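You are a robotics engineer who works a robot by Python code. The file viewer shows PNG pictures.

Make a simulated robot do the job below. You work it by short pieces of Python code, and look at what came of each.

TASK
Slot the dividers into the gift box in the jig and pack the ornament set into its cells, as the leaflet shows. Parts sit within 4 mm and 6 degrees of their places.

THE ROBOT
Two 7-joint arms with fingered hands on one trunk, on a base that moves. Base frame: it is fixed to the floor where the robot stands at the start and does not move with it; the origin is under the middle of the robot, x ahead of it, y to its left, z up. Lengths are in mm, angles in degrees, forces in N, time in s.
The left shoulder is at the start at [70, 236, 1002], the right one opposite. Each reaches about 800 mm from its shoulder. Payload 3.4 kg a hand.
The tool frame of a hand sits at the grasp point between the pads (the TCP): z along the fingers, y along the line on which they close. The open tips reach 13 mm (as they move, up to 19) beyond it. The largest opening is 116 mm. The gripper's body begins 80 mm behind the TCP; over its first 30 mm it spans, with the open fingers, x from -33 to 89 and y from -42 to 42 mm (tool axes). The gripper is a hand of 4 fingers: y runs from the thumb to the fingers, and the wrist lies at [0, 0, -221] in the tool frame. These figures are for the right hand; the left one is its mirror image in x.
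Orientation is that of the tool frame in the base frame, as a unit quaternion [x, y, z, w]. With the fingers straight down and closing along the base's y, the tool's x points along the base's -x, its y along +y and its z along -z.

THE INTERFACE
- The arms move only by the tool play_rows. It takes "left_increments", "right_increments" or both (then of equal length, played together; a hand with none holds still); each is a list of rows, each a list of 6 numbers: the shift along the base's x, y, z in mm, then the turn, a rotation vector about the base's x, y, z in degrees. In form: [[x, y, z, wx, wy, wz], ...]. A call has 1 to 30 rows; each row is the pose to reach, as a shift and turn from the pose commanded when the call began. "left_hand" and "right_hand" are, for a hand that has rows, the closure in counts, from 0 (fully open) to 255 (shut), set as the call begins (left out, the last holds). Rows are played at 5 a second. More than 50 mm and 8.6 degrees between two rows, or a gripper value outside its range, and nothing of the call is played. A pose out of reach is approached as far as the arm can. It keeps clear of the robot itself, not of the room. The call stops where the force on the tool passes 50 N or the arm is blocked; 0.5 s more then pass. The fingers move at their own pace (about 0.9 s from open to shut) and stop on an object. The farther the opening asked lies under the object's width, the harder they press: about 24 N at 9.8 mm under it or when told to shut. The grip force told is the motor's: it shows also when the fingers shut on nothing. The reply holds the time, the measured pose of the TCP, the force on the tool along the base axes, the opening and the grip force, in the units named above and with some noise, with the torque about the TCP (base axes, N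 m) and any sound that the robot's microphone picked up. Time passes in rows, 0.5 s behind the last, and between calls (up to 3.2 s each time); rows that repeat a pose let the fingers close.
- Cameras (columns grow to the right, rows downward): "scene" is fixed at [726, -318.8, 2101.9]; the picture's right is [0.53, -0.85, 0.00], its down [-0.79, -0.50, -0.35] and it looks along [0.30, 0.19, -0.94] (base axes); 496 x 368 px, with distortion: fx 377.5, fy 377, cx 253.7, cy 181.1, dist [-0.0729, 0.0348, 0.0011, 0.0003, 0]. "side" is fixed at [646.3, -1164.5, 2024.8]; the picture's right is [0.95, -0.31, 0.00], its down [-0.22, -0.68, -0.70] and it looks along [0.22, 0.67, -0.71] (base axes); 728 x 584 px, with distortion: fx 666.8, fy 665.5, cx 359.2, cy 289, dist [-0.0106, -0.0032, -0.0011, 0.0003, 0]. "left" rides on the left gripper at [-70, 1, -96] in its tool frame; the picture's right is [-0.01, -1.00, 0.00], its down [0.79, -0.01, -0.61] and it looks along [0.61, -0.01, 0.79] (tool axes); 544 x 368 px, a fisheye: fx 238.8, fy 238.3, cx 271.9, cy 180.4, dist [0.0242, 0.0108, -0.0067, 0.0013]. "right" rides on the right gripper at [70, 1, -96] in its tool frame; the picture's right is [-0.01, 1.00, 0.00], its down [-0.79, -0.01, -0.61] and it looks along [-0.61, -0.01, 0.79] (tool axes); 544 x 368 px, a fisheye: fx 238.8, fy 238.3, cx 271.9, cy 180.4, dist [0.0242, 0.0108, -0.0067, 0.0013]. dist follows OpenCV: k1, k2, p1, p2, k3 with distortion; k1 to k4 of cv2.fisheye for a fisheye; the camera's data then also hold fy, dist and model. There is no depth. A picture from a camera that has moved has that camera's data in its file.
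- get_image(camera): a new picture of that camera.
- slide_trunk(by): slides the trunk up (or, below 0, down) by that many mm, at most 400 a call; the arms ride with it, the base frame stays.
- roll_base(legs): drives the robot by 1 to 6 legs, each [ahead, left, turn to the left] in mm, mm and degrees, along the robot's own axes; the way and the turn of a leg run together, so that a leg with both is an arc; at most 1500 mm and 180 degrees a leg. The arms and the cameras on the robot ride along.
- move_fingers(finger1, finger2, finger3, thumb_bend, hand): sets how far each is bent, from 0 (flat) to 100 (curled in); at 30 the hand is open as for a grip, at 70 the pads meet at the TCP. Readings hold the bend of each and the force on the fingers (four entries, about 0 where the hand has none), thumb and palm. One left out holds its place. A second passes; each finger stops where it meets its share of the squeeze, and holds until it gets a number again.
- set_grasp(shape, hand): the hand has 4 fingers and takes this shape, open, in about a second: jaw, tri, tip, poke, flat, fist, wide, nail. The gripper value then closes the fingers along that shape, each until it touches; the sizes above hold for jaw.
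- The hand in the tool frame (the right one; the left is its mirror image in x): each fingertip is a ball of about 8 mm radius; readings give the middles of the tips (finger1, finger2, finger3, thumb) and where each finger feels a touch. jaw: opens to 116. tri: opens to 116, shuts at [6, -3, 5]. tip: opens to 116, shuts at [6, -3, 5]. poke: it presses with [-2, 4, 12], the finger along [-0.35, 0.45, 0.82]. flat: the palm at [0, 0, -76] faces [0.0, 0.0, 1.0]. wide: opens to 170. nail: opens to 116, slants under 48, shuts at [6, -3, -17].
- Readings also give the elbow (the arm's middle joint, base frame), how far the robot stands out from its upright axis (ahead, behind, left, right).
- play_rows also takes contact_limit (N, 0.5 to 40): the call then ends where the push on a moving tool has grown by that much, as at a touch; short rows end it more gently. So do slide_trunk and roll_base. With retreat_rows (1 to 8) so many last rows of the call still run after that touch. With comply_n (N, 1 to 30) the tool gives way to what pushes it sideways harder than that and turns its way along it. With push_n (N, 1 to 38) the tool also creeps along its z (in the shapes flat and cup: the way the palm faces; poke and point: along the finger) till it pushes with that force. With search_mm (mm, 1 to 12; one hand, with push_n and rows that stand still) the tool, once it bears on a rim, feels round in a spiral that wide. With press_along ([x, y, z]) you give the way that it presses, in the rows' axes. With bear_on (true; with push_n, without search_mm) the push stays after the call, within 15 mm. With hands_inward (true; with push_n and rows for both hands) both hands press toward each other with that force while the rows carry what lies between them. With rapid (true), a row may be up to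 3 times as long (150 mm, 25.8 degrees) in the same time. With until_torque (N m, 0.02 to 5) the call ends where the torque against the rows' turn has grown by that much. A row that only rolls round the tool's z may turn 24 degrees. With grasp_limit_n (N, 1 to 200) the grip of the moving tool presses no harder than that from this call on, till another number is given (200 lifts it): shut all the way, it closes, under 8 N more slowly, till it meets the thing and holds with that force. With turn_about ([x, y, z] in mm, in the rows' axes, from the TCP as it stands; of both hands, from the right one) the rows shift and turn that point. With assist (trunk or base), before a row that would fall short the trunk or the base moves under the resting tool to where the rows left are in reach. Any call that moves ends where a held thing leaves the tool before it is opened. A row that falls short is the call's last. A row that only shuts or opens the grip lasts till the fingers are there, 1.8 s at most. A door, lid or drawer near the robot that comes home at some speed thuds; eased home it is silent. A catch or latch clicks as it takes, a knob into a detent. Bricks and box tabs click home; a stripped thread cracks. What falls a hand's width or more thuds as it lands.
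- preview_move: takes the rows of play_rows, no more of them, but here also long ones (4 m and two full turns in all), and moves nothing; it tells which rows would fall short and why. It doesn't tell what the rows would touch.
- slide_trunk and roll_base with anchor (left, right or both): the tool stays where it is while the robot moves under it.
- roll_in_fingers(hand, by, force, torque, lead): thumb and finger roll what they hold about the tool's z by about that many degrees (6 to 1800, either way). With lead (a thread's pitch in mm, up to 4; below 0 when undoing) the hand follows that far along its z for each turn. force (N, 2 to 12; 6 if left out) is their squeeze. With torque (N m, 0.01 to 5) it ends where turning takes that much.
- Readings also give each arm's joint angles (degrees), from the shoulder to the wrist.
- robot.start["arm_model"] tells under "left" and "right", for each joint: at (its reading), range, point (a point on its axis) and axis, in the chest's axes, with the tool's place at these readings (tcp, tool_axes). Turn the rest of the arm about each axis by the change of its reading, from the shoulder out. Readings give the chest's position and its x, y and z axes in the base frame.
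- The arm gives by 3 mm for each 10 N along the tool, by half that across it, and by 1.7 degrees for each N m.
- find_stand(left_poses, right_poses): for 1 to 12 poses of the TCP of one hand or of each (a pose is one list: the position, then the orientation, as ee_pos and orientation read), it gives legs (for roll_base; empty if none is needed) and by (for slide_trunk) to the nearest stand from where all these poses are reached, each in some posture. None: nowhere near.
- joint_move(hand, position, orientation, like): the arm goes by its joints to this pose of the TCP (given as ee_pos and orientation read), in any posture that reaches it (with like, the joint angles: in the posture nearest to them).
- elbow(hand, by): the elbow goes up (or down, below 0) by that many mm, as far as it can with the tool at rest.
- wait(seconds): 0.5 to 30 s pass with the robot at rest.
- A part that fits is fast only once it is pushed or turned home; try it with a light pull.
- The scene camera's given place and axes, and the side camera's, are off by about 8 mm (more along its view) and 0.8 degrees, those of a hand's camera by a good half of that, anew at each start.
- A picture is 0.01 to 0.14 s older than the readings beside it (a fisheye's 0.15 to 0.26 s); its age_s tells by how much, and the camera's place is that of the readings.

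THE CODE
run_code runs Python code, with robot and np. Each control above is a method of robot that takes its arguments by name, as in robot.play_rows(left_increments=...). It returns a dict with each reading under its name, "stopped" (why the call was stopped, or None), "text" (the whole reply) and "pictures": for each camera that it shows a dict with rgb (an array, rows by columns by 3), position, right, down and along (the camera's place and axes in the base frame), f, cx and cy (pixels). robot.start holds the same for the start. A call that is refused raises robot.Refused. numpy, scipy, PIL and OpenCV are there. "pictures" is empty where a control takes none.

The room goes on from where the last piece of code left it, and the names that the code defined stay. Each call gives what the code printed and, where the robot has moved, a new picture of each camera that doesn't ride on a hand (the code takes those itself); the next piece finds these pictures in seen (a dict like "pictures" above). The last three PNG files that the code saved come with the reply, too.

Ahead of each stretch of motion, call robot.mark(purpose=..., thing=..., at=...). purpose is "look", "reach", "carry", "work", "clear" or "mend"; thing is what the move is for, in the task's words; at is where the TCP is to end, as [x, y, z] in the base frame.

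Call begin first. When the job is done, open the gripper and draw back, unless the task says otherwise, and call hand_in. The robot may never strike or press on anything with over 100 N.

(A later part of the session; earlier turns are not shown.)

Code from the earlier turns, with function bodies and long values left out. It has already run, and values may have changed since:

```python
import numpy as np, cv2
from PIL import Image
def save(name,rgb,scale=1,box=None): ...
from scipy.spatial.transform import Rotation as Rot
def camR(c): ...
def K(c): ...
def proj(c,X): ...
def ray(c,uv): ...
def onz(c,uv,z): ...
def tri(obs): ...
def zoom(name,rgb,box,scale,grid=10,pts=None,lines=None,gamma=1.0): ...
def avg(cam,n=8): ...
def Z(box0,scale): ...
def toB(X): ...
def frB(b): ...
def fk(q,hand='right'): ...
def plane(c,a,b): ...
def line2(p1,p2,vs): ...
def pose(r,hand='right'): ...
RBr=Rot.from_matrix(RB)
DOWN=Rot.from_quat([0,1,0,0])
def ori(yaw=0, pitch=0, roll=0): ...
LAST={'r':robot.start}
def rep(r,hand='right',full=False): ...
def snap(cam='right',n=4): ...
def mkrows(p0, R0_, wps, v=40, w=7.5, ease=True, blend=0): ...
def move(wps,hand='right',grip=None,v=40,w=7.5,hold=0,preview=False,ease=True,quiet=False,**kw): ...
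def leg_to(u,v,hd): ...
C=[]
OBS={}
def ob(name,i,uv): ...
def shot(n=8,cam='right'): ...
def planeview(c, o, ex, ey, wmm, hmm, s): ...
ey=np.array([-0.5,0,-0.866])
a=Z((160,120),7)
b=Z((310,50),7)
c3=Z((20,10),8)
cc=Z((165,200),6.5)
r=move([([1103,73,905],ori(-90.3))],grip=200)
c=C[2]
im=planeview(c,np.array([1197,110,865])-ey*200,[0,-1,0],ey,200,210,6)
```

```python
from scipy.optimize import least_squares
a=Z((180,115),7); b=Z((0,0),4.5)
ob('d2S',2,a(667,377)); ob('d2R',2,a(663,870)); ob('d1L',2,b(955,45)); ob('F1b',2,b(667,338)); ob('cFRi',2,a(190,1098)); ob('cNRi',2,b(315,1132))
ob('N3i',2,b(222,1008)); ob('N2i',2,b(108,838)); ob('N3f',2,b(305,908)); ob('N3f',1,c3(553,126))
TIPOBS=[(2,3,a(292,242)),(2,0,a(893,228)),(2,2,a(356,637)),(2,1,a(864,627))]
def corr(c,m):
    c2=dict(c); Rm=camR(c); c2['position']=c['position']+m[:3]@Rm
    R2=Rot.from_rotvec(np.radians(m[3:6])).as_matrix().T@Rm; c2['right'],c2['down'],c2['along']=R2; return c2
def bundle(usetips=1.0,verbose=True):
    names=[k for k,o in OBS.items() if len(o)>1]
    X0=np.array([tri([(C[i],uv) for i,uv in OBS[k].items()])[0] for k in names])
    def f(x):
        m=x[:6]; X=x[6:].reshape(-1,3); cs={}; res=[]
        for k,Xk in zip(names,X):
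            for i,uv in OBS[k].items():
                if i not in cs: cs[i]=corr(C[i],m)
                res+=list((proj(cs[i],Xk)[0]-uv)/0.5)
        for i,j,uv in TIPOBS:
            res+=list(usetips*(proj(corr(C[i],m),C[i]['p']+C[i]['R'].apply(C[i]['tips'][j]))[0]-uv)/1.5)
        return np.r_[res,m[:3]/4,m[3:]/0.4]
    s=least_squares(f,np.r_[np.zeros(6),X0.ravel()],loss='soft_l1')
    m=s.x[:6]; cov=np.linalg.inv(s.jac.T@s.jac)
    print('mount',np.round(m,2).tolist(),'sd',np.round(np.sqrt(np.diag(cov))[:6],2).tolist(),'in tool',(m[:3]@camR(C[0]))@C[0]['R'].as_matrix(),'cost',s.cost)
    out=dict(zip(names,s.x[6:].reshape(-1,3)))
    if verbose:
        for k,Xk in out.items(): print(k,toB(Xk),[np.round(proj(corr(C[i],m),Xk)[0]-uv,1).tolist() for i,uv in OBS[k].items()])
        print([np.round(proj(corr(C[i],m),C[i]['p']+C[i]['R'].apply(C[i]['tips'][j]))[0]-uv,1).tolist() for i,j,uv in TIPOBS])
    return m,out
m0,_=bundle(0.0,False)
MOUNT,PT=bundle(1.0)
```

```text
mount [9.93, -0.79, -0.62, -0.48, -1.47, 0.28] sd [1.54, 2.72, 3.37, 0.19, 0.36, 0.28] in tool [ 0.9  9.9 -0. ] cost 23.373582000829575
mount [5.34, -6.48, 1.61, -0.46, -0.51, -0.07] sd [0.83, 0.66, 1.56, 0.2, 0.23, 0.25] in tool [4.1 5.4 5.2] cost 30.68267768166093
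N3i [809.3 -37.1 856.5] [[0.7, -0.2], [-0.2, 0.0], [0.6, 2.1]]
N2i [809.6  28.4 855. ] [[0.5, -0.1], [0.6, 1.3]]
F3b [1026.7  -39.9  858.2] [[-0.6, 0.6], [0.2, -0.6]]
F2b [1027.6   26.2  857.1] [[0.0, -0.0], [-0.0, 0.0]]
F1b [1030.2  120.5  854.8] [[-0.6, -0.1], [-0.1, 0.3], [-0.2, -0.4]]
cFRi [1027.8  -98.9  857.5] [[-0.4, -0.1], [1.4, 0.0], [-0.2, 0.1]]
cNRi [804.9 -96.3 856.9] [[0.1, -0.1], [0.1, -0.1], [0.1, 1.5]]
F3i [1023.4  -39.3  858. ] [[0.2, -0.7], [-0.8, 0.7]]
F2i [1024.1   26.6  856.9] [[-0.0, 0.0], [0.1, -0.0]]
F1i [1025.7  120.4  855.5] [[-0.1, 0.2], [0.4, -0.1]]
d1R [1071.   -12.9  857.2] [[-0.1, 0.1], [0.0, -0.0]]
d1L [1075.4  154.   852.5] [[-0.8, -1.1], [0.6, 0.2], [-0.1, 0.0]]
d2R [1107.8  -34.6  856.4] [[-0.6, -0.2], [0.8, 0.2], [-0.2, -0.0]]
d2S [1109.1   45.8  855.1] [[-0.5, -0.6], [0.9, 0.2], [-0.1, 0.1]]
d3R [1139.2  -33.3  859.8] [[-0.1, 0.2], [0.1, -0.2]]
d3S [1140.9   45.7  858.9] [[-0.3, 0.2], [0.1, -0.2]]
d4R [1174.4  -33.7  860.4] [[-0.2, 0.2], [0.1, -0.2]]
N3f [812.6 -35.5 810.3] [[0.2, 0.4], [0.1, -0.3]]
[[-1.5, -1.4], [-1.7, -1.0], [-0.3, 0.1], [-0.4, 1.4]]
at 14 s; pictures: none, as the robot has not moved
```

```python
def intool(c,uv,axis,val,m=None):
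    cc=corr(c,MOUNT if m is None else m); o=c['R'].inv().apply(cc['position']-c['p']); d=c['R'].inv().apply(ray(cc,uv))
    t=(val-o[axis])/d[:,axis]; return (o+d*t[:,None]).squeeze()
f25=Z((0,0),2.5)
print('open: tip,DIP,PIP,MCP',intool(C[1],[f25(992,372),f25(1003,420),f25(1063,505),f25(940,830)],0,19))
print('g200: tip,DIP,PIP,MCP',intool(C[2],[f25(770,370),f25(835,415),f25(993,485),f25(940,830)],0,19))
print('g200 thumb: tip,DIP,PIP',intool(C[2],[f25(553,374),f25(485,420),f25(335,520)],0,19))
def model(x):
    u0,v0,yaw,zt,Lb,Wb,g1,g2,g3,gd,zf, ru,rv,ryaw,zd,sp,Ld,so,c1,c2=x
    Rz=Rot.from_euler('z',yaw,degrees=True); Rr=Rot.from_euler('z',ryaw,degrees=True)
    B=lambda a,b,z:np.array([u0,v0,0])+Rz.apply([a,b,0])+[0,0,z]
    D=lambda a,b:np.array([ru,rv,0])+Rr.apply([a,b,0])+[0,0,zd]
    M={}
    for n,g in (('1',g1),('2',g2),('3',g3)):
        for s,sg in (('N',-1),('F',1)):
            M[s+n+'b']=B(sg*Wb/2,g,zt); M[s+n+'i']=B(sg*(Wb/2-gd),g,zt); M[s+n+'f']=B(sg*(Wb/2-gd),g,zf)
    M['cFRi']=B(Wb/2,-Lb/2,zt);M['cFLi']=B(Wb/2,Lb/2,zt);M['cNRi']=B(-Wb/2,-Lb/2,zt);M['cNLi']=B(-Wb/2,Lb/2,zt)
    for i in (2,3,4):
        M['d%dR'%i]=D((i-2)*sp,-Ld/2); M['d%dL'%i]=D((i-2)*sp,Ld/2); M['d%dS'%i]=D((i-2)*sp,so)
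    M['d1R']=D(-sp,c1); M['d1L']=D(-sp,c2)
    return M
ob('N1f',2,b(88,440)); ob('N2f',2,b(212,738))
a7=Z((160,120),7); b7=Z((310,50),7)
ob('F3f',1,a7(378,296)); ob('F2f',1,a7(690,80)); ob('F1f',1,b7(200,226))
XM=np.array([917,41,0,856,280,222,80,-14,-80,4,809, 1107,74,0,857,35,218,-28,-87,80.])
names='u0,v0,yaw,zt,Lb,Wb,g1,g2,g3,gd,zf,ru,rv,ryaw,zd,sp,Ld,so,c1,c2'.split(',')
EXTRA=[]
def fit(verbose=True,sp=0.8,sr=0.15,usef=True):
    views=sorted({i for o in OBS.values() for i in o}); nv=len(views)
    def cams(x):
        out={}
        for k,i in enumerate(views):
            cc=corr(corr(C[i],x[20:26]),x[29+6*k:35+6*k]); cc['f']=C[i]['f']*(1+x[26]/100); cc['fy']=C[i]['fy']*(1+x[26]/100); cc['cx']=C[i]['cx']+x[27]; cc['cy']=C[i]['cy']+x[28]; out[i]=cc
        return out
    def f(x):
        M=model(x[:20]); cs=cams(x); res=[]
        for i in views:
            ks=[k for k,o in OBS.items() if k in M and i in o]
            if ks: res+=list(((proj(cs[i],frB([M[k] for k in ks]))-np.array([OBS[k][i] for k in ks]))/0.5).ravel())
        for i,j,uv in TIPOBS:
            res+=list((proj(cs[i],C[i]['p']+C[i]['R'].apply(C[i]['tips'][j]))[0]-uv)/1.0)
        for fn in EXTRA: res+=list(fn(x))
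        return np.r_[res,x[20:23]/4,x[23:26]/0.4,x[26]/(0.5 if usef else 0.01),x[27:29]/(1 if usef else 0.01),(x[29:].reshape(-1,6)/[sp,sp,sp,sr,sr,sr]).ravel()]
    s=least_squares(f,np.r_[XM,np.zeros(9+6*nv)],loss='soft_l1'); x=s.x; sd=np.sqrt(np.diag(np.linalg.inv(s.jac.T@s.jac)))
    print('cost',round(s.cost,1),{n:(round(float(v),2),round(float(e),2)) for n,v,e in zip(names,x,sd)})
    print('mount',np.round(x[20:29],2).tolist(),np.round(sd[20:29],2).tolist(),'in tool',(x[20:23]@camR(C[0]))@C[0]['R'].as_matrix())
    print('views',np.round(x[29:].reshape(-1,6),2).tolist())
    if verbose:
        M=model(x[:20]); cs=cams(x)
        print({k:[np.round(proj(cs[i],frB(M[k]))[0]-uv,1).tolist() for i,uv in o.items()] for k,o in OBS.items() if k in M})
    return x,cams(x)
x,cs=fit(usef=False)
x2,cs2=fit(False,usef=True)
```

```text
open: tip,DIP,PIP,MCP [[ 19.   67.5   4.5]
 [ 19.   62.  -12.5]
 [ 19.   62.9 -34.9]
 [ 19.   29.2 -78.5]]
g200: tip,DIP,PIP,MCP [[ 19.   20.9   4.1]
 [ 19.   30.3 -10.9]
 [ 19.   52.  -29.5]
 [ 19.   28.8 -78.1]]
g200 thumb: tip,DIP,PIP [[ 19.  -19.8   3.6]
 [ 19.  -29.1 -11.4]
 [ 19.  -46.7 -36.6]]
cost 40.0 {'u0': (916.78, 0.89), 'v0': (41.35, 1.01), 'yaw': (-0.44, 0.25), 'zt': (855.27, 1.1), 'Lb': (281.03, 1.49), 'Wb': (223.78, 1.07), 'g1': (80.99, 0.53), 'g2': (-14.32, 0.39), 'g3': (-81.04, 0.55), 'gd': (3.91, 0.24), 'zf': (805.61, 1.37), 'ru': (1109.42, 0.43), 'rv': (76.21, 0.94), 'ryaw': (-0.59, 0.29), 'zd': (854.33, 1.19), 'sp': (36.02, 0.33), 'Ld': (222.27, 1.36), 'so': (-30.11, 0.53), 'c1': (-90.07, 0.8), 'c2': (78.25, 0.76)}
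mount [4.2, -4.98, 0.73, 0.1, -0.18, -0.07, -0.0, -0.0, -0.0] [0.97, 0.86, 1.51, 0.14, 0.19, 0.23, 0.01, 0.01, 0.01] in tool [3.5 4.2 3.6]
views [[0.03, -0.11, -0.27, -0.08, -0.12, 0.24], [0.12, 0.46, 0.49, 0.11, 0.1, 0.0], [-0.04, -0.49, -0.13, -0.0, -0.01, -0.37]]
{'N3i': [[-0.1, -0.3], [-0.1, 0.4], [0.5, 1.9]], 'N2i': [[-0.0, -0.1], [-0.1, 0.9]], 'N1i': [[-0.3, 0.1]], 'N3b': [[0.2, -0.2]], 'N2b': [[0.0, 0.1]], 'N1b': [[-0.3, 0.2]], 'F3b': [[-0.1, 0.4], [0.6, -0.5]], 'F2b': [[0.4, 0.0], [0.1, 0.4]], 'F1b': [[0.4, 0.0], [-0.4, -0.2], [0.1, -1.2]], 'F3f': [[-0.1, 1.0], [0.5, -0.7]], 'F2f': [[-0.2, 0.9], [1.1, -0.4]], 'F1f': [[0.0, 0.5], [-1.2, 0.5]], 'cFRi': [[-0.4, -0.3], [0.3, -0.1], [-0.6, -0.1]], 'cNRi': [[0.0, -0.2], [0.1, -0.0], [-0.4, 1.4]], 'cNLi': [[0.0, 0.3]], 'F3i': [[-0.2, -0.7], [-0.8, 0.3]], 'F2i': [[-0.5, 0.3], [0.2, -0.1]], 'F1i': [[-0.2, -0.2], [1.4, -0.1]], 'cFLi': [[0.0, 0.2]], 'd1R': [[0.2, -0.1], [-0.2, 0.0]], 'd1L': [[0.3, -0.3], [0.4, 0.3], [-0.3, 0.2]], 'd2R': [[-0.2, -0.1], [-0.0, 0.3], [-0.1, -0.4]], 'd2S': [[0.0, -0.2], [0.2, 0.4], [0.2, 0.1]], 'd2L': [[0.6, 0.2]], 'd3R': [[-0.1, -0.2], [0.2, 0.1]], 'd3S': [[0.0, -0.1], [0.0, -0.2]], 'd3L': [[-0.9, 0.2]], 'd4R': [[-0.1, -0.2], [0.1, -0.2]], 'd4L': [[0.1, -0.3]], 'N3f': [[0.4, -0.3], [-0.7, -0.4]], 'N1f': [[-0.2, -0.2]], 'N2f': [[0.3, -0.3]]}
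cost 39.8 {'u0': (916.74, 0.89), 'v0': (41.35, 1.01), 'yaw': (-0.44, 0.25), 'zt': (855.35, 1.1), 'Lb': (281.27, 1.53), 'Wb': (223.95, 1.11), 'g1': (81.04, 0.54), 'g2': (-14.34, 0.39), 'g3': (-81.09, 0.56), 'gd': (3.93, 0.24), 'zf': (805.69, 1.38), 'ru': (1109.52, 0.46), 'rv': (76.33, 0.96), 'ryaw': (-0.6, 0.3), 'zd': (854.48, 1.2), 'sp': (36.1, 0.36), 'Ld': (222.51, 1.46), 'so': (-30.17, 0.54), 'c1': (-90.18, 0.84), 'c2': (78.17, 0.76)}
mount [4.05, -5.05, 0.94, 0.18, -0.18, -0.06, -0.18, -0.22, -0.43] [1.0, 0.87, 1.58, 0.21, 0.26, 0.23, 0.34, 0.87, 0.9] in tool [3.4 4.1 3.8]
views [[0.04, -0.12, -0.26, -0.07, -0.15, 0.24], [0.12, 0.46, 0.52, 0.1, 0.1, 0.0], [-0.04, -0.46, -0.15, 0.0, 0.0, -0.35]]
at 14 s; pictures: none, as the robot has not moved
```

```python
XM=x[:20].copy(); MOUNT=x[20:26].copy()
r=move([([1109.4,76.2,872],ori(-90.6))],grip=228,v=20)
print(r['right_fingertips'])
c=shot(); cc=corr(c,MOUNT)
ln=[proj(cc,c['p']+c['R'].apply([[xx,0,zz] for xx in np.linspace(80,-111,30)])) for zz in (c['p'][2]-854.3,)]
zoom('a.png',c['rgb'],(140,0,400,330),3.5,gamma=0.7,pts=proj(cc,c['p']+c['R'].apply(c['tips'])),lines=ln)
```

```text
t 14.6 stop None | right [1105.4   78.5  872.8] yaw,pitch,roll [-90.6  -0.1   0.1] F [ 0.2  0.1 -0.8] M [-0.01, -0.01, 0.0] gap 11.8 grip 0.1 ff [0.0, 0.0, 0.1, 0.0, 0.0, 0.0]
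   q [102.4, 31.9, -120.0, 76.1, 106.7, -70.3, 38.2] chest z 1150.1 base [550.8 288.6] 12.5
   >> right joints allow a turn about the tool's z of: [140.0, -210.0]
[[19.0, 10.4, 4.0], [-19.2, 10.6, 4.0], [-18.5, -12.1, 3.1], [19.0, -13.4, 3.9]]
shot 3 cam in tool [ 70.1   2.9 -95.7] [-0.009, 0.9999, 0.0006]
at 15 s; pictures: scene, side, a.png
```

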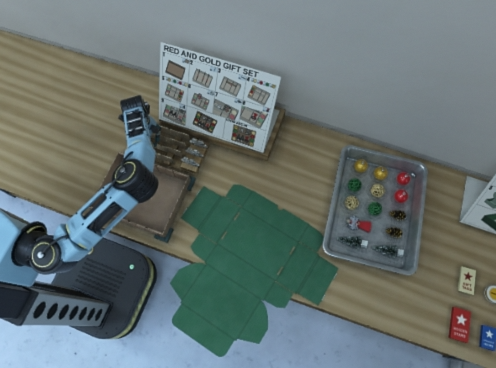

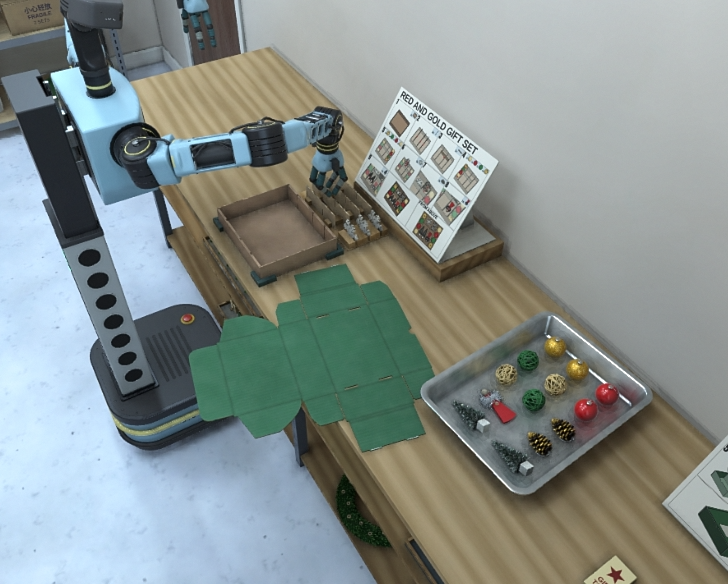

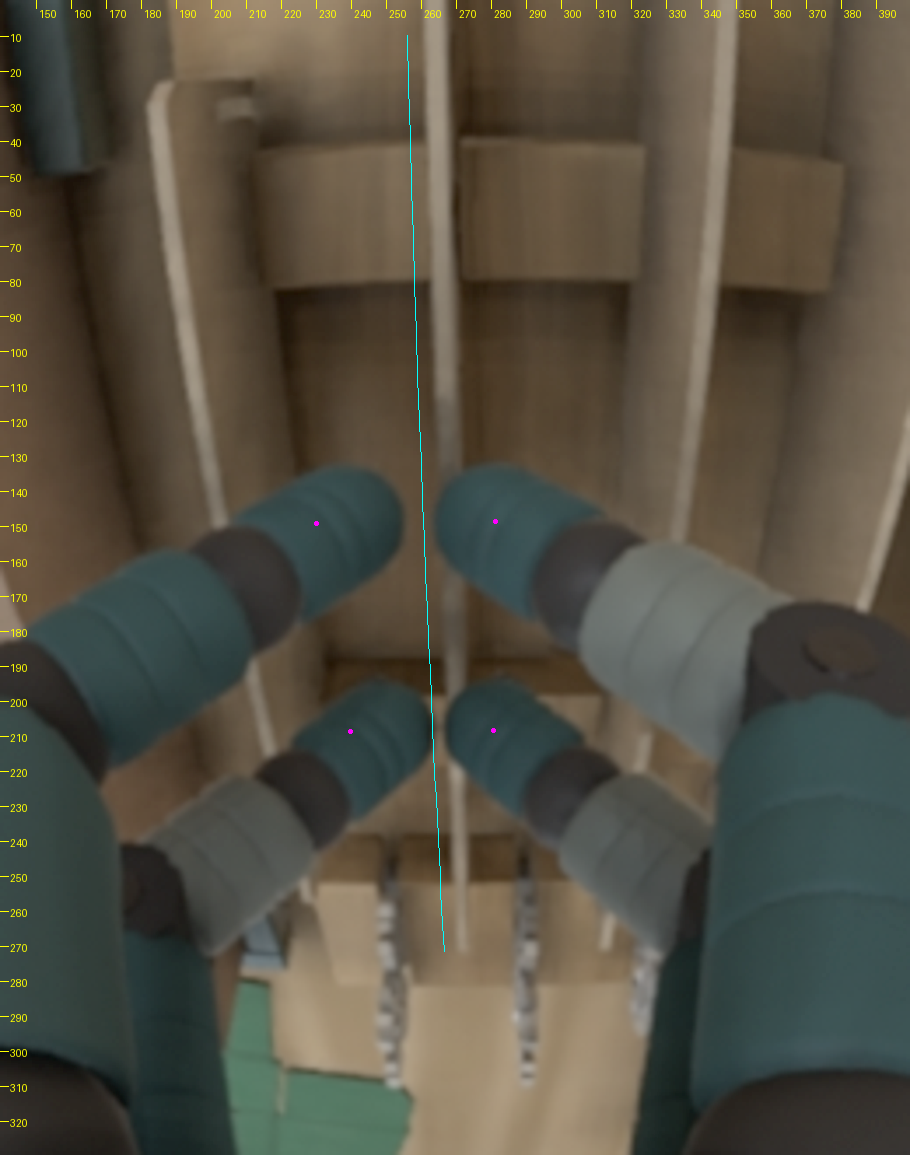

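```python
c2=snap('right',6)
print(toB(C[3]['position']),toB(c2['position']))
print(LAST['r']['text'])
zoom('a.png',c2['rgb'],(200,100,340,290),6,gamma=0.7)
```

```text
[1109.2  148.4  968.6] [1109.2  148.4  968.6]
clock: 14.6
left_ee_pos: [809.3, 830.7, 1144.1]
left_orientation: [-0.109, 0.994, 0.0, -0.001]
left_force: [0.4, -0.1, -1.0]
left_moment: [0.01, -0.07, -0.01]
left_finger_gap: 115.8
left_gripper_force: 0.0
left_shape: jaw
left_bend: [30.0, 30.0, 30.0, 30.0]
left_finger forces: [0.1, 0.0, 0.0, 0.1, 0.0, 0.0]
left_fingertips: [[-19.2, 65.9, 5.2], [18.5, 65.7, 5.0], [18.7, -67.0, 5.2], [-19.0, -66.0, 5.7]]
left_joint angles: [-10.9, 131.0, 25.3, 97.8, -48.7, 93.1, -67.6]
left_elbow: [504.7, 858.5, 1331.7]
right_ee_pos: [1057.7, 330.7, 872.8]
right_orientation: [0.625, 0.781, 0.0, -0.001]
right_force: [0.2, 0.1, -0.8]
right_moment: [-0.01, -0.01, 0.0]
right_finger_gap: 11.8
right_gripper_force: 0.1
right_shape: jaw
right_bend: [68.0, 68.0, 68.0, 65.0]
right_finger forces: [0.0, 0.0, 0.1, 0.0, 0.0, 0.0]
right_fingertips: [[19.0, 10.4, 4.0], [-19.2, 10.6, 4.0], [-18.5, -12.1, 3.1], [19.0, -13.4, 3.9]]
right_joint angles: [102.4, 31.9, -120.0, 76.1, 106.7, -70.3, 38.2]
right_elbow: [852.8, 123.8, 1188.3]
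right joints allow a turn about the tool's z of: [140.0, -210.0]
trunk travel left (down, up): [-658.0, 282.0]
robot x, y, heading: [469.6, 407.6, 12.5]
stands out: [611.0, 263.0, 511.0, 436.0]
chest position: [473.9, 407.7, 1150.1]
chest axes: [[0.9765, 0.2153, -0.0028], [-0.2153, 0.9765, -0.0005], [0.0026, 0.0011, 1.0]]
at 15 s; pictures: a.png
```

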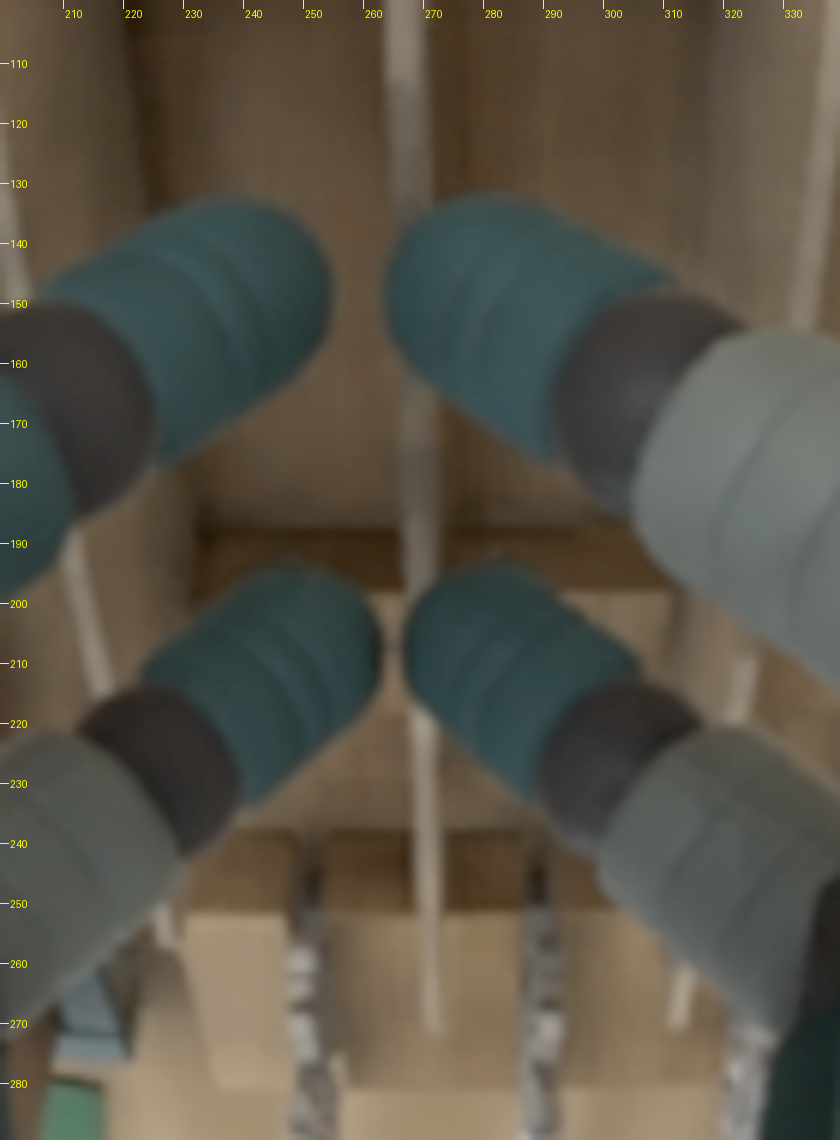

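```python
MN_R=Rot.from_matrix([camR(c)@c['R'].as_matrix() for c in C]).mean().as_matrix()   # rows: camera axes in the tool frame
MN_P=np.array([69.8,0.8,-96.5])
def toolpose(c):
    Rt=camR(c).T@MN_R; return c['position']-Rt@MN_P, Rot.from_matrix(Rt)
for c in C:
    c['p_read'],c['R_read']=c['p'],c['R']; c['p'],c['R']=toolpose(c); print(toB(c['p']),toB(c['p_read']),np.round(np.degrees((c['R']*c['R_read'].inv()).as_rotvec()),2).tolist())
def ypr(Rr):
    e=(RBr.inv()*Rr*DOWN.inv()).as_euler('zyx',degrees=True); return np.round([e[0],-e[1],e[2]],2).tolist()
def now():
    return toolpose(robot.get_image(camera='right')['pictures']['right'])
def move(wps,hand='right',grip=None,v=40,w=7.5,hold=0,preview=False,ease=True,quiet=False,**kw):
    p0,R0_=now() if hand=='right' else pose(LAST['r'],hand)
    rows=mkrows(p0,R0_,wps,v,w,ease); rows+=[rows[-1]]*hold
    a={hand+'_increments':rows}
    if preview:
        print(len(rows),robot.preview_move(**a)['text']); return
    if grip is not None: a[hand+'_hand']=int(grip)
    r=robot.play_rows(**a,**kw)
    if quiet: LAST['r']=r
    else:
        rep(r,hand)
        if hand=='right': p,Rr=now(); print('   cam-derived',toB(p),ypr(Rr),'tips',r['right_fingertips'])
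    return r
def shot(n=8,cam='right'):
    c=snap(cam,n); r=LAST['r']; c['p'],c['R']=toolpose(c); c['tips']=np.array(r[cam+'_fingertips']); C.append(c); print('shot',len(C)-1); return c
a35=Z((140,0),3.5); a6=Z((200,100),6)
ob('d2R',3,a6(433,1031)); ob('d1L',3,a35(163,84)); ob('d3R',3,a6(678,1027)); ob('d1R',3,a6(166,950))
x,cs=fit(False,sp=0.4,sr=0.1,usef=False); XM=x[:20].copy(); MOUNT=x[20:26].copy()
lc=robot.get_image(camera='left')['pictures']['left']; print('left cam',lc['position'],np.round(lc['right'],4).tolist())
r=move([([XM[11],XM[12],869],ori(-90+XM[13]))],grip=214,v=20,hold=1)
lc=robot.get_image(camera='left')['pictures']['left']; print('left cam',lc['position'],np.round(lc['right'],4).tolist())
c=shot(); cc=corr(c,MOUNT)
def showgrip(c,ztop=854.3,name='a.png',box=(140,0,400,330),s=3.5):
    cc=corr(c,MOUNT)
    ln=[proj(cc,c['p']+c['R'].apply([[xx,0,c['p'][2]-ztop] for xx in np.linspace(80,-111,30)]))]
    zoom(name,c['rgb'],box,s,gamma=0.7,pts=proj(cc,c['p']+c['R'].apply(c['tips'])),lines=ln)
showgrip(c)
```

```text
[853.8  34.9 948.9] [852.8  36.3 947.8] [0.05, -0.04, 0.09]
[1000.4   55.7  945.5] [1000.9   55.4  944.1] [-0.01, -0.09, -0.02]
[1103.2   71.4  905.5] [1103.7   70.7  904.5] [0.1, 0.03, -0.08]
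[1107.4   78.8  872. ] [1105.4   78.5  872.8] [0.01, 0.06, 0.01]
cost 46.3 {'u0': (916.25, 0.62), 'v0': (41.28, 0.74), 'yaw': (-0.29, 0.2), 'zt': (855.5, 0.94), 'Lb': (281.6, 1.15), 'Wb': (223.95, 0.77), 'g1': (81.08, 0.45), 'g2': (-14.48, 0.38), 'g3': (-81.28, 0.48), 'gd': (3.91, 0.24), 'zf': (805.5, 1.15), 'ru': (1109.27, 0.39), 'rv': (76.92, 0.84), 'ryaw': (-0.51, 0.23), 'zd': (854.4, 1.0), 'sp': (36.3, 0.28), 'Ld': (223.16, 1.13), 'so': (-30.55, 0.5), 'c1': (-90.55, 0.68), 'c2': (78.13, 0.69)}
mount [3.38, -4.91, -0.19, 0.1, -0.04, -0.18, -0.0, -0.0, -0.0] [0.6, 0.62, 1.29, 0.11, 0.15, 0.19, 0.01, 0.01, 0.01] in tool [4.  3.4 2.8]
views [[0.03, -0.16, -0.14, -0.03, -0.11, 0.26], [0.14, 0.1, 0.4, 0.07, 0.14, 0.01], [0.06, -0.44, -0.09, 0.03, 0.01, -0.29], [-0.23, 0.52, -0.06, -0.07, -0.01, -0.02]]
left cam [ 875.8  844.6 1238.6] [0.226, -0.9741, 0.0003]
t 15.2 stop None | right [1108.8   76.5  869.7] yaw,pitch,roll [-90.5  -0.1   0.2] F [-0.5  0.1 -0.2] M [-0.01, 0.0, -0.02] gap 19.2 grip 0.0 ff [0.1, 0.0, 0.1, 0.1, 0.1, 0.0]
   q [101.9, 31.8, -119.9, 75.3, 106.7, -70.2, 37.6] chest z 1150.1 base [550.8 288.6] 12.5
   >> right joints allow a turn about the tool's z of: [140.0, -210.0]
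   cam-derived [1108.7   76.2  869.4] [-90.5, -0.06, 0.06] tips [[19.4, 16.6, 4.7], [-19.2, 17.1, 4.4], [-19.2, -16.5, 3.1], [18.7, -17.4, 4.1]]
left cam [ 876.1  844.6 1238.5] [0.226, -0.9741, 0.0001]
shot 4
at 15 s; pictures: scene, side, a.png
```

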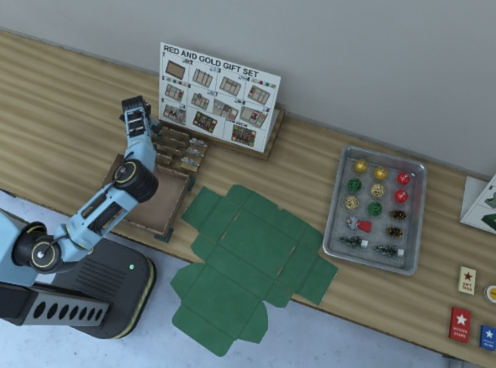

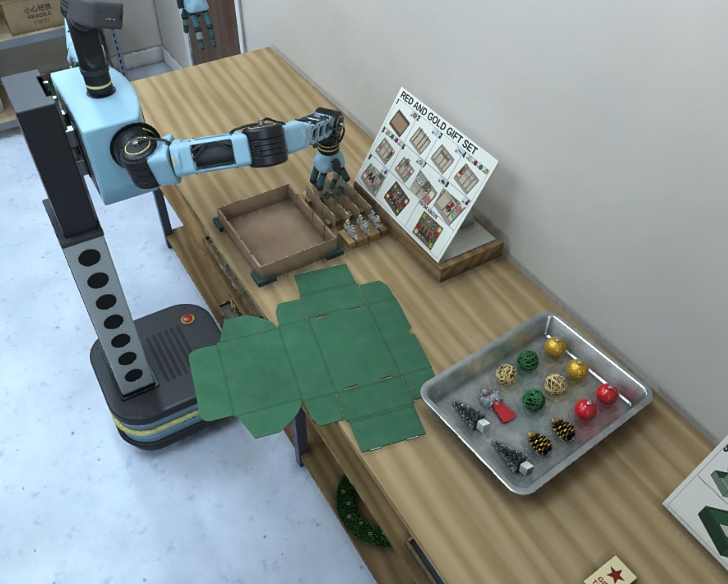

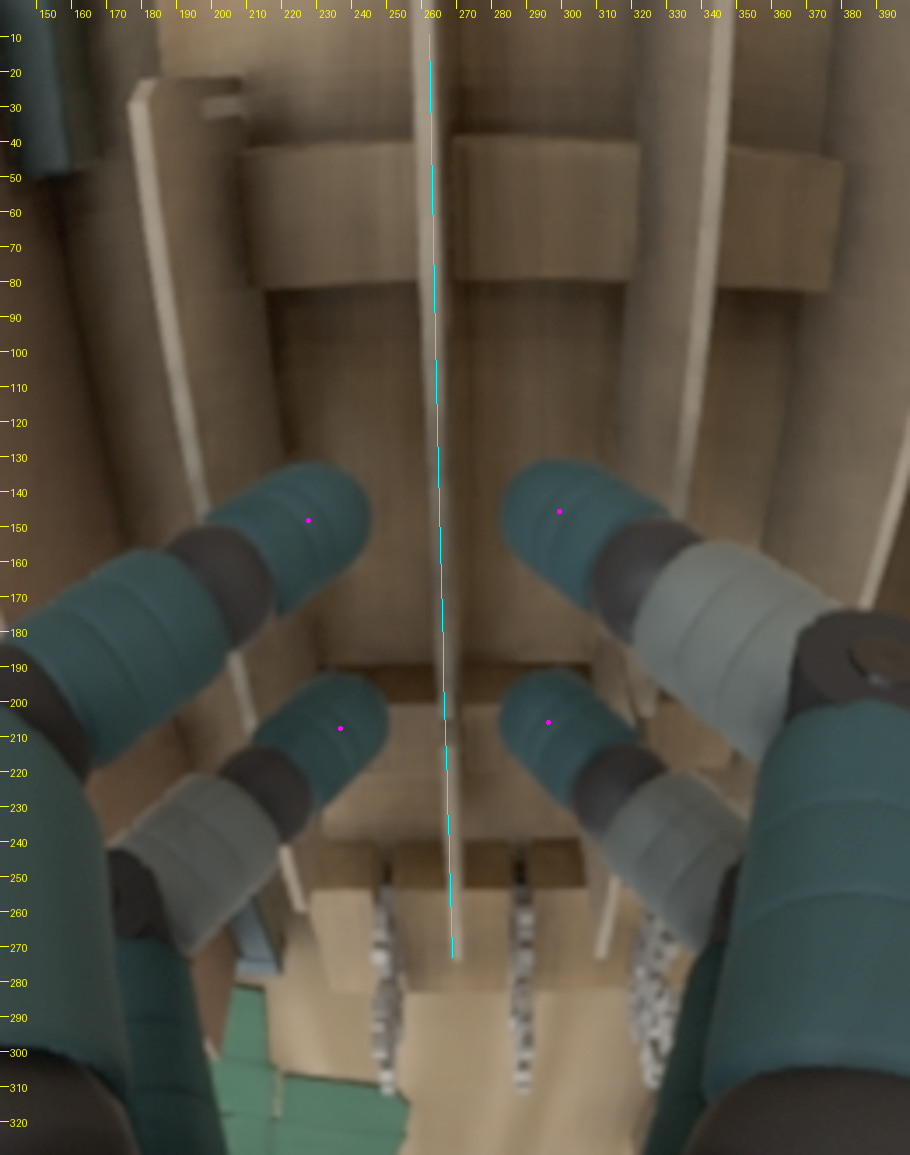

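```python
TIPOBS+= [(4,3,a35(312,521)),(4,0,a35(559,518)),(4,2,a35(338,722)),(4,1,a35(548,720))]
r=move([([XM[11],XM[12],849.5],ori(-90+XM[13]))],v=10,contact_limit=4)
def grip(g,n=2,limit=None,hand='right',**kw):
    a={hand+'_increments':[[0]*6]*n,hand+'_hand':int(g)}
    if limit: a['grasp_limit_n']=limit
    r=robot.play_rows(**a,**kw); rep(r,hand); print('   tips',r[hand+'_fingertips'],'bend',r[hand+'_bend']); return r
if r['stopped'] is None:
    r=grip(255,2,limit=18)
c=shot(); showgrip(c); print(toB(c['p']),ypr(c['R']))
```

```text
t 16.5 stop None | right [1111.    77.7  850.9] yaw,pitch,roll [-90.5   0.    0.2] F [0.7 0.3 0.5] M [-0.01, 0.01, 0.02] gap 19.4 grip 0.0 ff [0.0, 0.1, 0.0, 0.0, 0.1, 0.0]
   q [99.4, 30.9, -120.0, 73.7, 105.8, -68.6, 37.3] chest z 1150.1 base [550.8 288.6] 12.5
   >> right joints allow a turn about the tool's z of: [140.0, -210.0]
   cam-derived [1111.8   77.5  851.3] [-90.57, 0.01, 0.09] tips [[18.9, 18.0, 4.0], [-18.0, 17.5, 5.4], [-18.7, -16.7, 5.3], [18.7, -17.4, 4.1]]
t 18.1 stop None | right [1110.8   77.8  850.7] yaw,pitch,roll [-90.6  -0.1   0.1] F [-0.4 -0.3 -0.1] M [0.04, -0.02, 0.01] gap 0.0 grip 17.9 ff [16.1, 15.5, 16.2, 0.1, 15.5, 0.0]
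   q [99.4, 30.9, -120.0, 73.7, 105.7, -68.5, 37.4] chest z 1150.1 base [550.8 288.6] 12.5
   >> right joints allow a turn about the tool's z of: [140.0, -210.0]
   tips [[19.3, 5.7, 4.8], [-19.4, 5.6, 4.1], [-19.4, -5.9, 3.2], [18.2, -6.2, 3.4]] bend [71.0, 71.0, 71.0, 72.0]
shot 5
[1111.6   77.5  851.1] [-90.59, 0.03, 0.08]
at 18 s; pictures: scene, side, a.png
```

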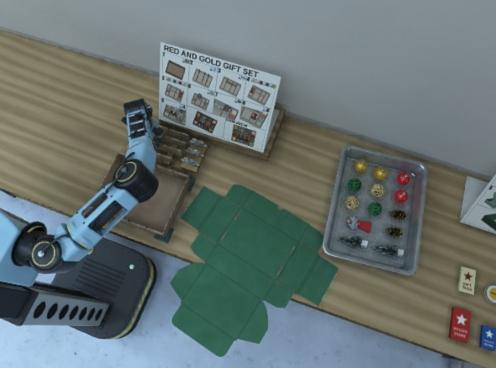

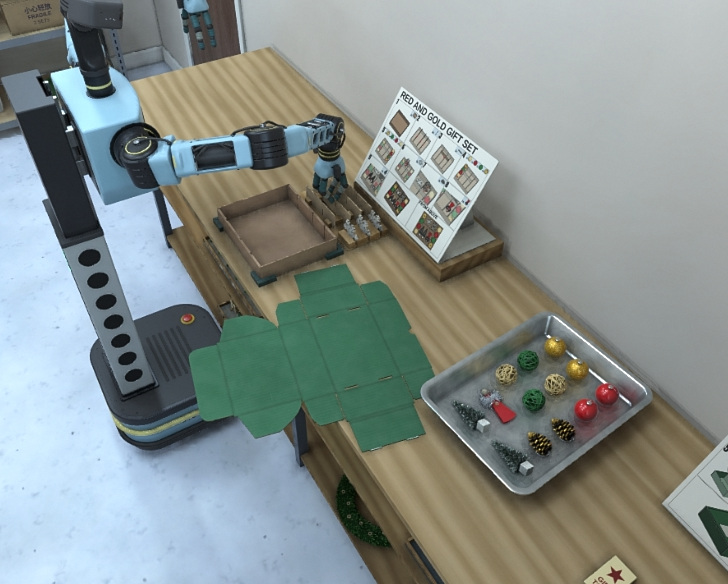

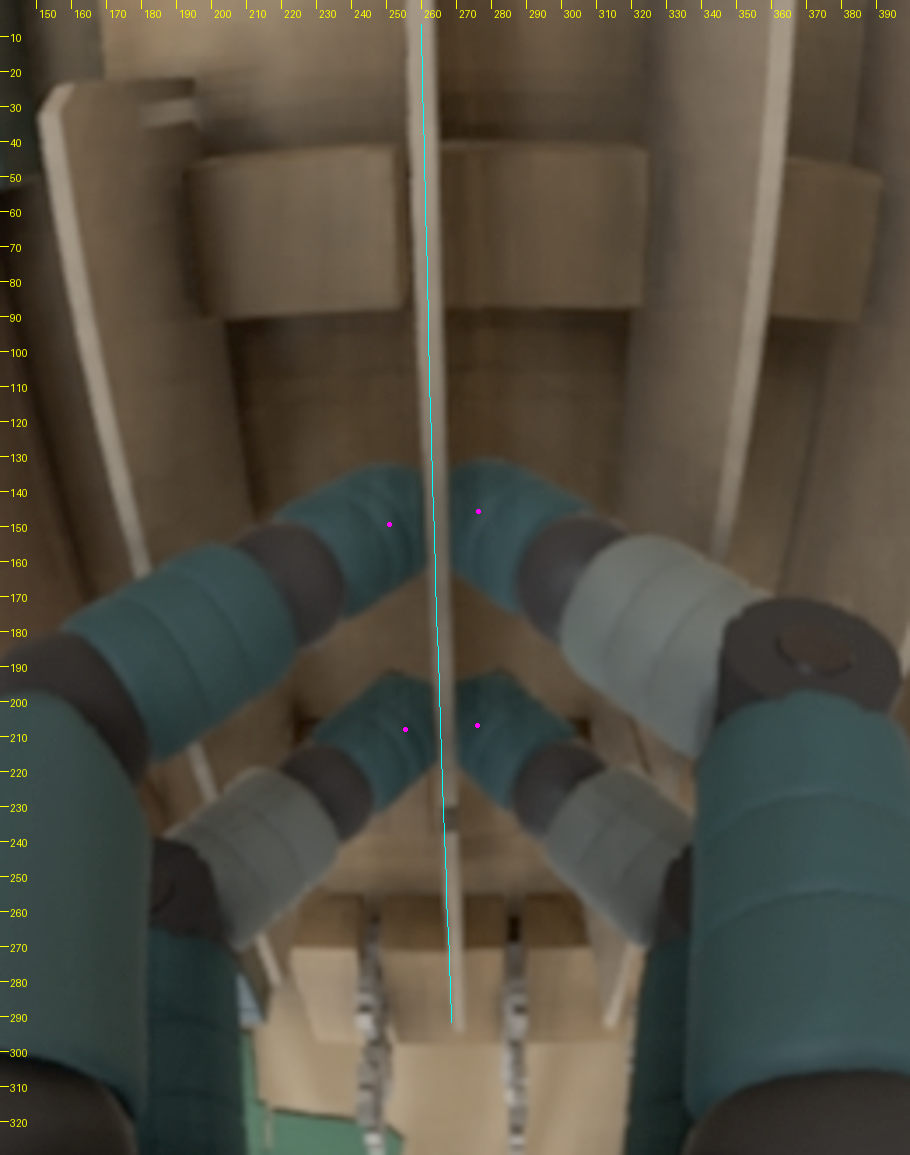

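```python
def onplane(c,uv,axis,val):
    o=toB(c['position']); d=toB(ray(c,uv)); t=(val-o[axis])/d[:,axis]; return (o+d*t[:,None]).squeeze()
print('d2 left end',onplane(corr(C[1],MOUNT),[b7(775,475),b7(912,612)],0,1109))
print('d1 left end',onplane(corr(C[1],MOUNT),[b7(522,372),b7(660,516),b7(560,447)],0,1072.5))
print('d1 slots',onplane(corr(C[1],MOUNT),[a7(683,400),a7(685,480),a7(1035,215),a7(1046,275),a7(668,400)],0,1071.5))
print('d2 slot',onplane(corr(C[1],MOUNT),[a7(1105,458),a7(1130,567)],0,1108))
def BX(a,b,z=0):
    q=Rot.from_euler('z',XM[2],degrees=True).apply([a,b,0]); return np.array([XM[0]+q[0],XM[1]+q[1],z])
robot.mark(purpose='carry',thing='first long divider',at=frB(BX(0,XM[6],852)).tolist())
p,Rr=now(); pb=toB(p)
r=move([([1109.8,pb[1],875],None),([1109.8,pb[1],925],None),(BX(0,XM[6],912),ori(XM[2]))],v=30,w=8)
c=shot(); save('a.png',c['rgb'],2.5)
```

```text
d2 left end [[1109.   189.4  809.2]
 [1109.   186.9  854.7]]
d1 left end [[1072.5  156.8  803.2]
 [1072.5  154.5  855. ]
 [1072.5  151.8  828. ]]
d1 slots [[1071.5  -13.9  805.8]
 [1071.5  -11.9  829.2]
 [1071.5   56.5  811.8]
 [1071.5   56.   829.2]
 [1071.5  -17.4  803. ]]
d2 slot [[1108.    45.9  828.3]
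 [1108.    45.9  854.8]]
t 21.8 stop None | right [916.2 121.8 913.1] yaw,pitch,roll [-0.1  0.3 -0. ] F [ 0.8  0.4 -0.1] M [0.0, 0.0, 0.01] gap 0.0 grip 17.7 ff [15.7, 16.4, 16.3, 0.0, 15.7, 0.0]
   q [113.9, 50.7, -118.2, 128.5, 95.8, -73.6, -17.5] chest z 1152.9 base [550.8 288.6] 12.5
   >> right joints allow a turn about the tool's z of: [190.0, -150.0]
   cam-derived [916.4 121.3 912.9] [-0.15, 0.31, -0.1] tips [[19.3, 5.7, 4.8], [-19.4, 5.6, 4.1], [-19.4, -5.9, 3.2], [18.2, -6.2, 3.4]]
shot 6
at 22 s; pictures: scene, side, a.png
```

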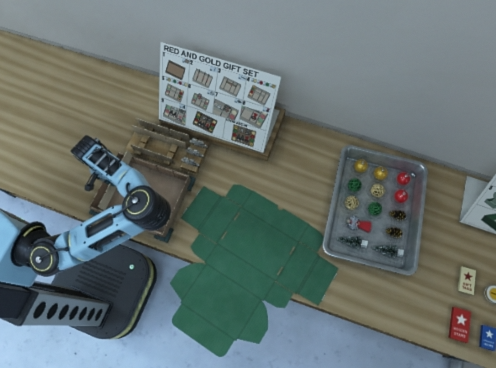

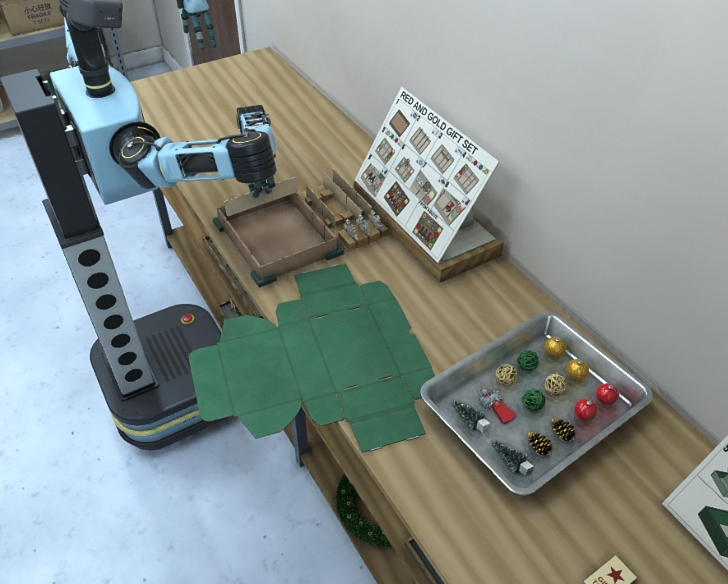

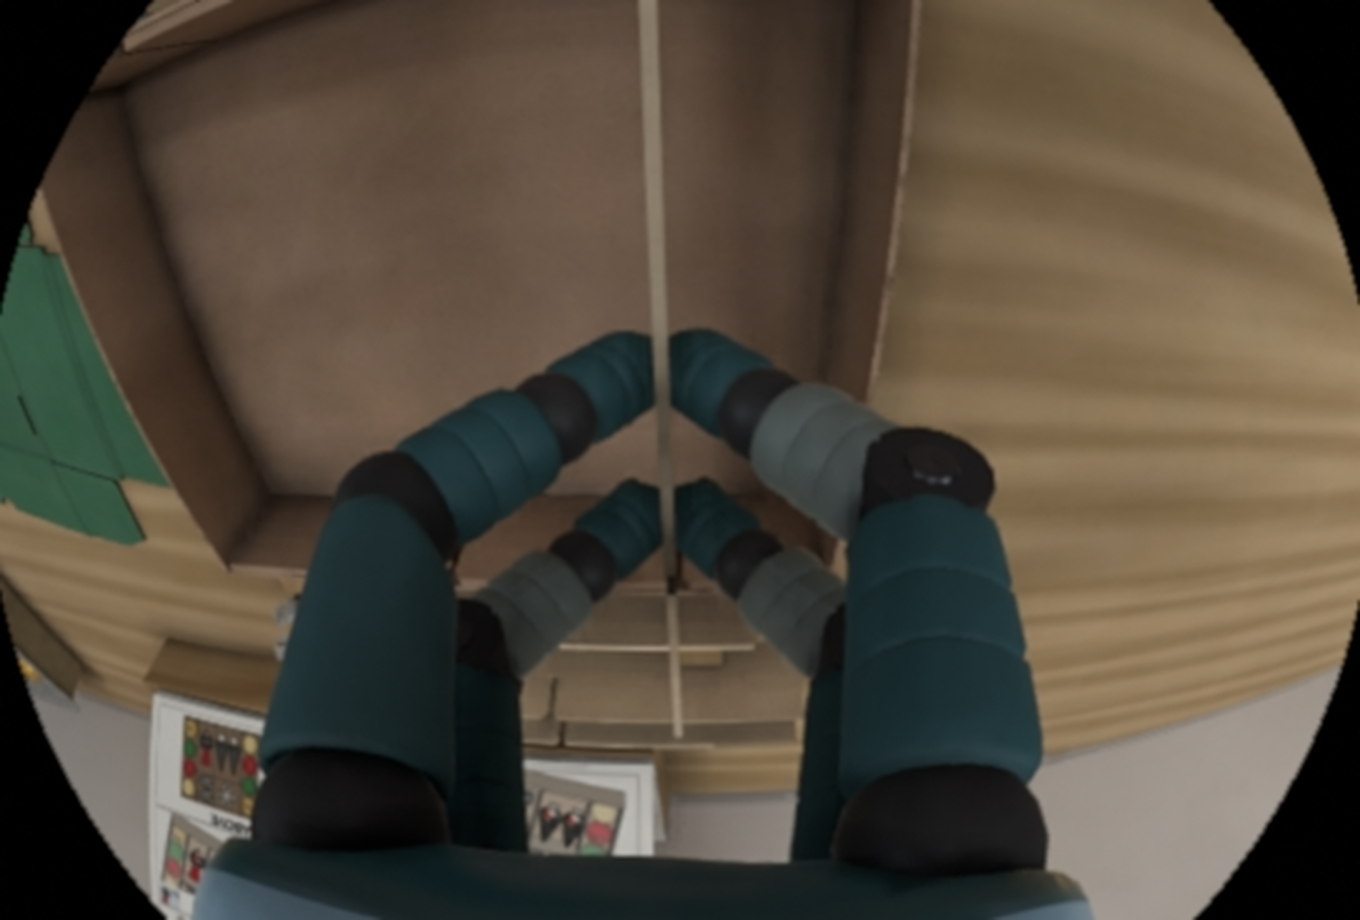

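```python
def ridge(c,rows,u0,hw=8):
    # middle of a bright thin stripe near column u0(row)
    g=c['rgb'].astype(float).mean(2); out=[]
    for v in rows:
        uc=int(round(u0(v))); seg=g[v-1:v+2,uc-hw:uc+hw+1].mean(0); xs=np.arange(uc-hw,uc+hw+1)
        xi=np.linspace(xs[0],xs[-1],400); from scipy.interpolate import CubicSpline
        dd=CubicSpline(xs,seg)(xi,1); out.append([(xi[dd.argmax()]+xi[dd.argmin()])/2,v,xi[dd.argmin()]-xi[dd.argmax()]])
    return np.array(out)
c=C[6]
rg=ridge(c,[5,30,60,90,120,245,270,285],lambda v:259+v*12/290)
print(rg.tolist())
print(np.round(intool(c,rg[:,:2],2,-3.3),2).tolist())
cc=corr(c,MOUNT); M=model(XM)
zoom('a.png',c['rgb'],(225,190,345,310),9,gamma=0.7,pts=proj(cc,frB([M[k] for k in ('F1b','F1i','F1f','cFLi','d1L','d3L','d4L','d3S','d4S')])))
zoom('b.png',c['rgb'],(20,0,230,260),4.5,gamma=0.7,pts=proj(cc,frB([M[k] for k in ('cFRi','cNRi','N3i','N3f','F3b','F2b')])))
D1=avg('side',8)
zoom('c.png',D1['rgb'],(205,160,345,260),9,gamma=0.8)
```

```text
[[258.7794486215539, 5.0, 7.298245614035096], [259.6390977443609, 30.0, 7.097744360902254], [260.79949874686713, 60.0, 6.857142857142833], [261.8771929824561, 90.0, 6.6967418546366275], [263.21804511278197, 120.0, 6.015037593984971], [268.35839598997495, 245.0, 3.8897243107769555], [269.55889724310777, 270.0, 3.809523809523853], [270.4586466165414, 285.0, 3.208020050125299]]
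[[80.59, -0.42, -3.3], [71.45, -0.29, -3.3], [60.26, -0.12, -3.3], [48.52, 0.01, -3.3], [35.82, 0.23, -3.3], [-45.29, 0.99, -3.3], [-75.24, 1.3, -3.3], [-98.54, 1.66, -3.3]]
at 22 s; pictures: a.png, b.png, c.png
```

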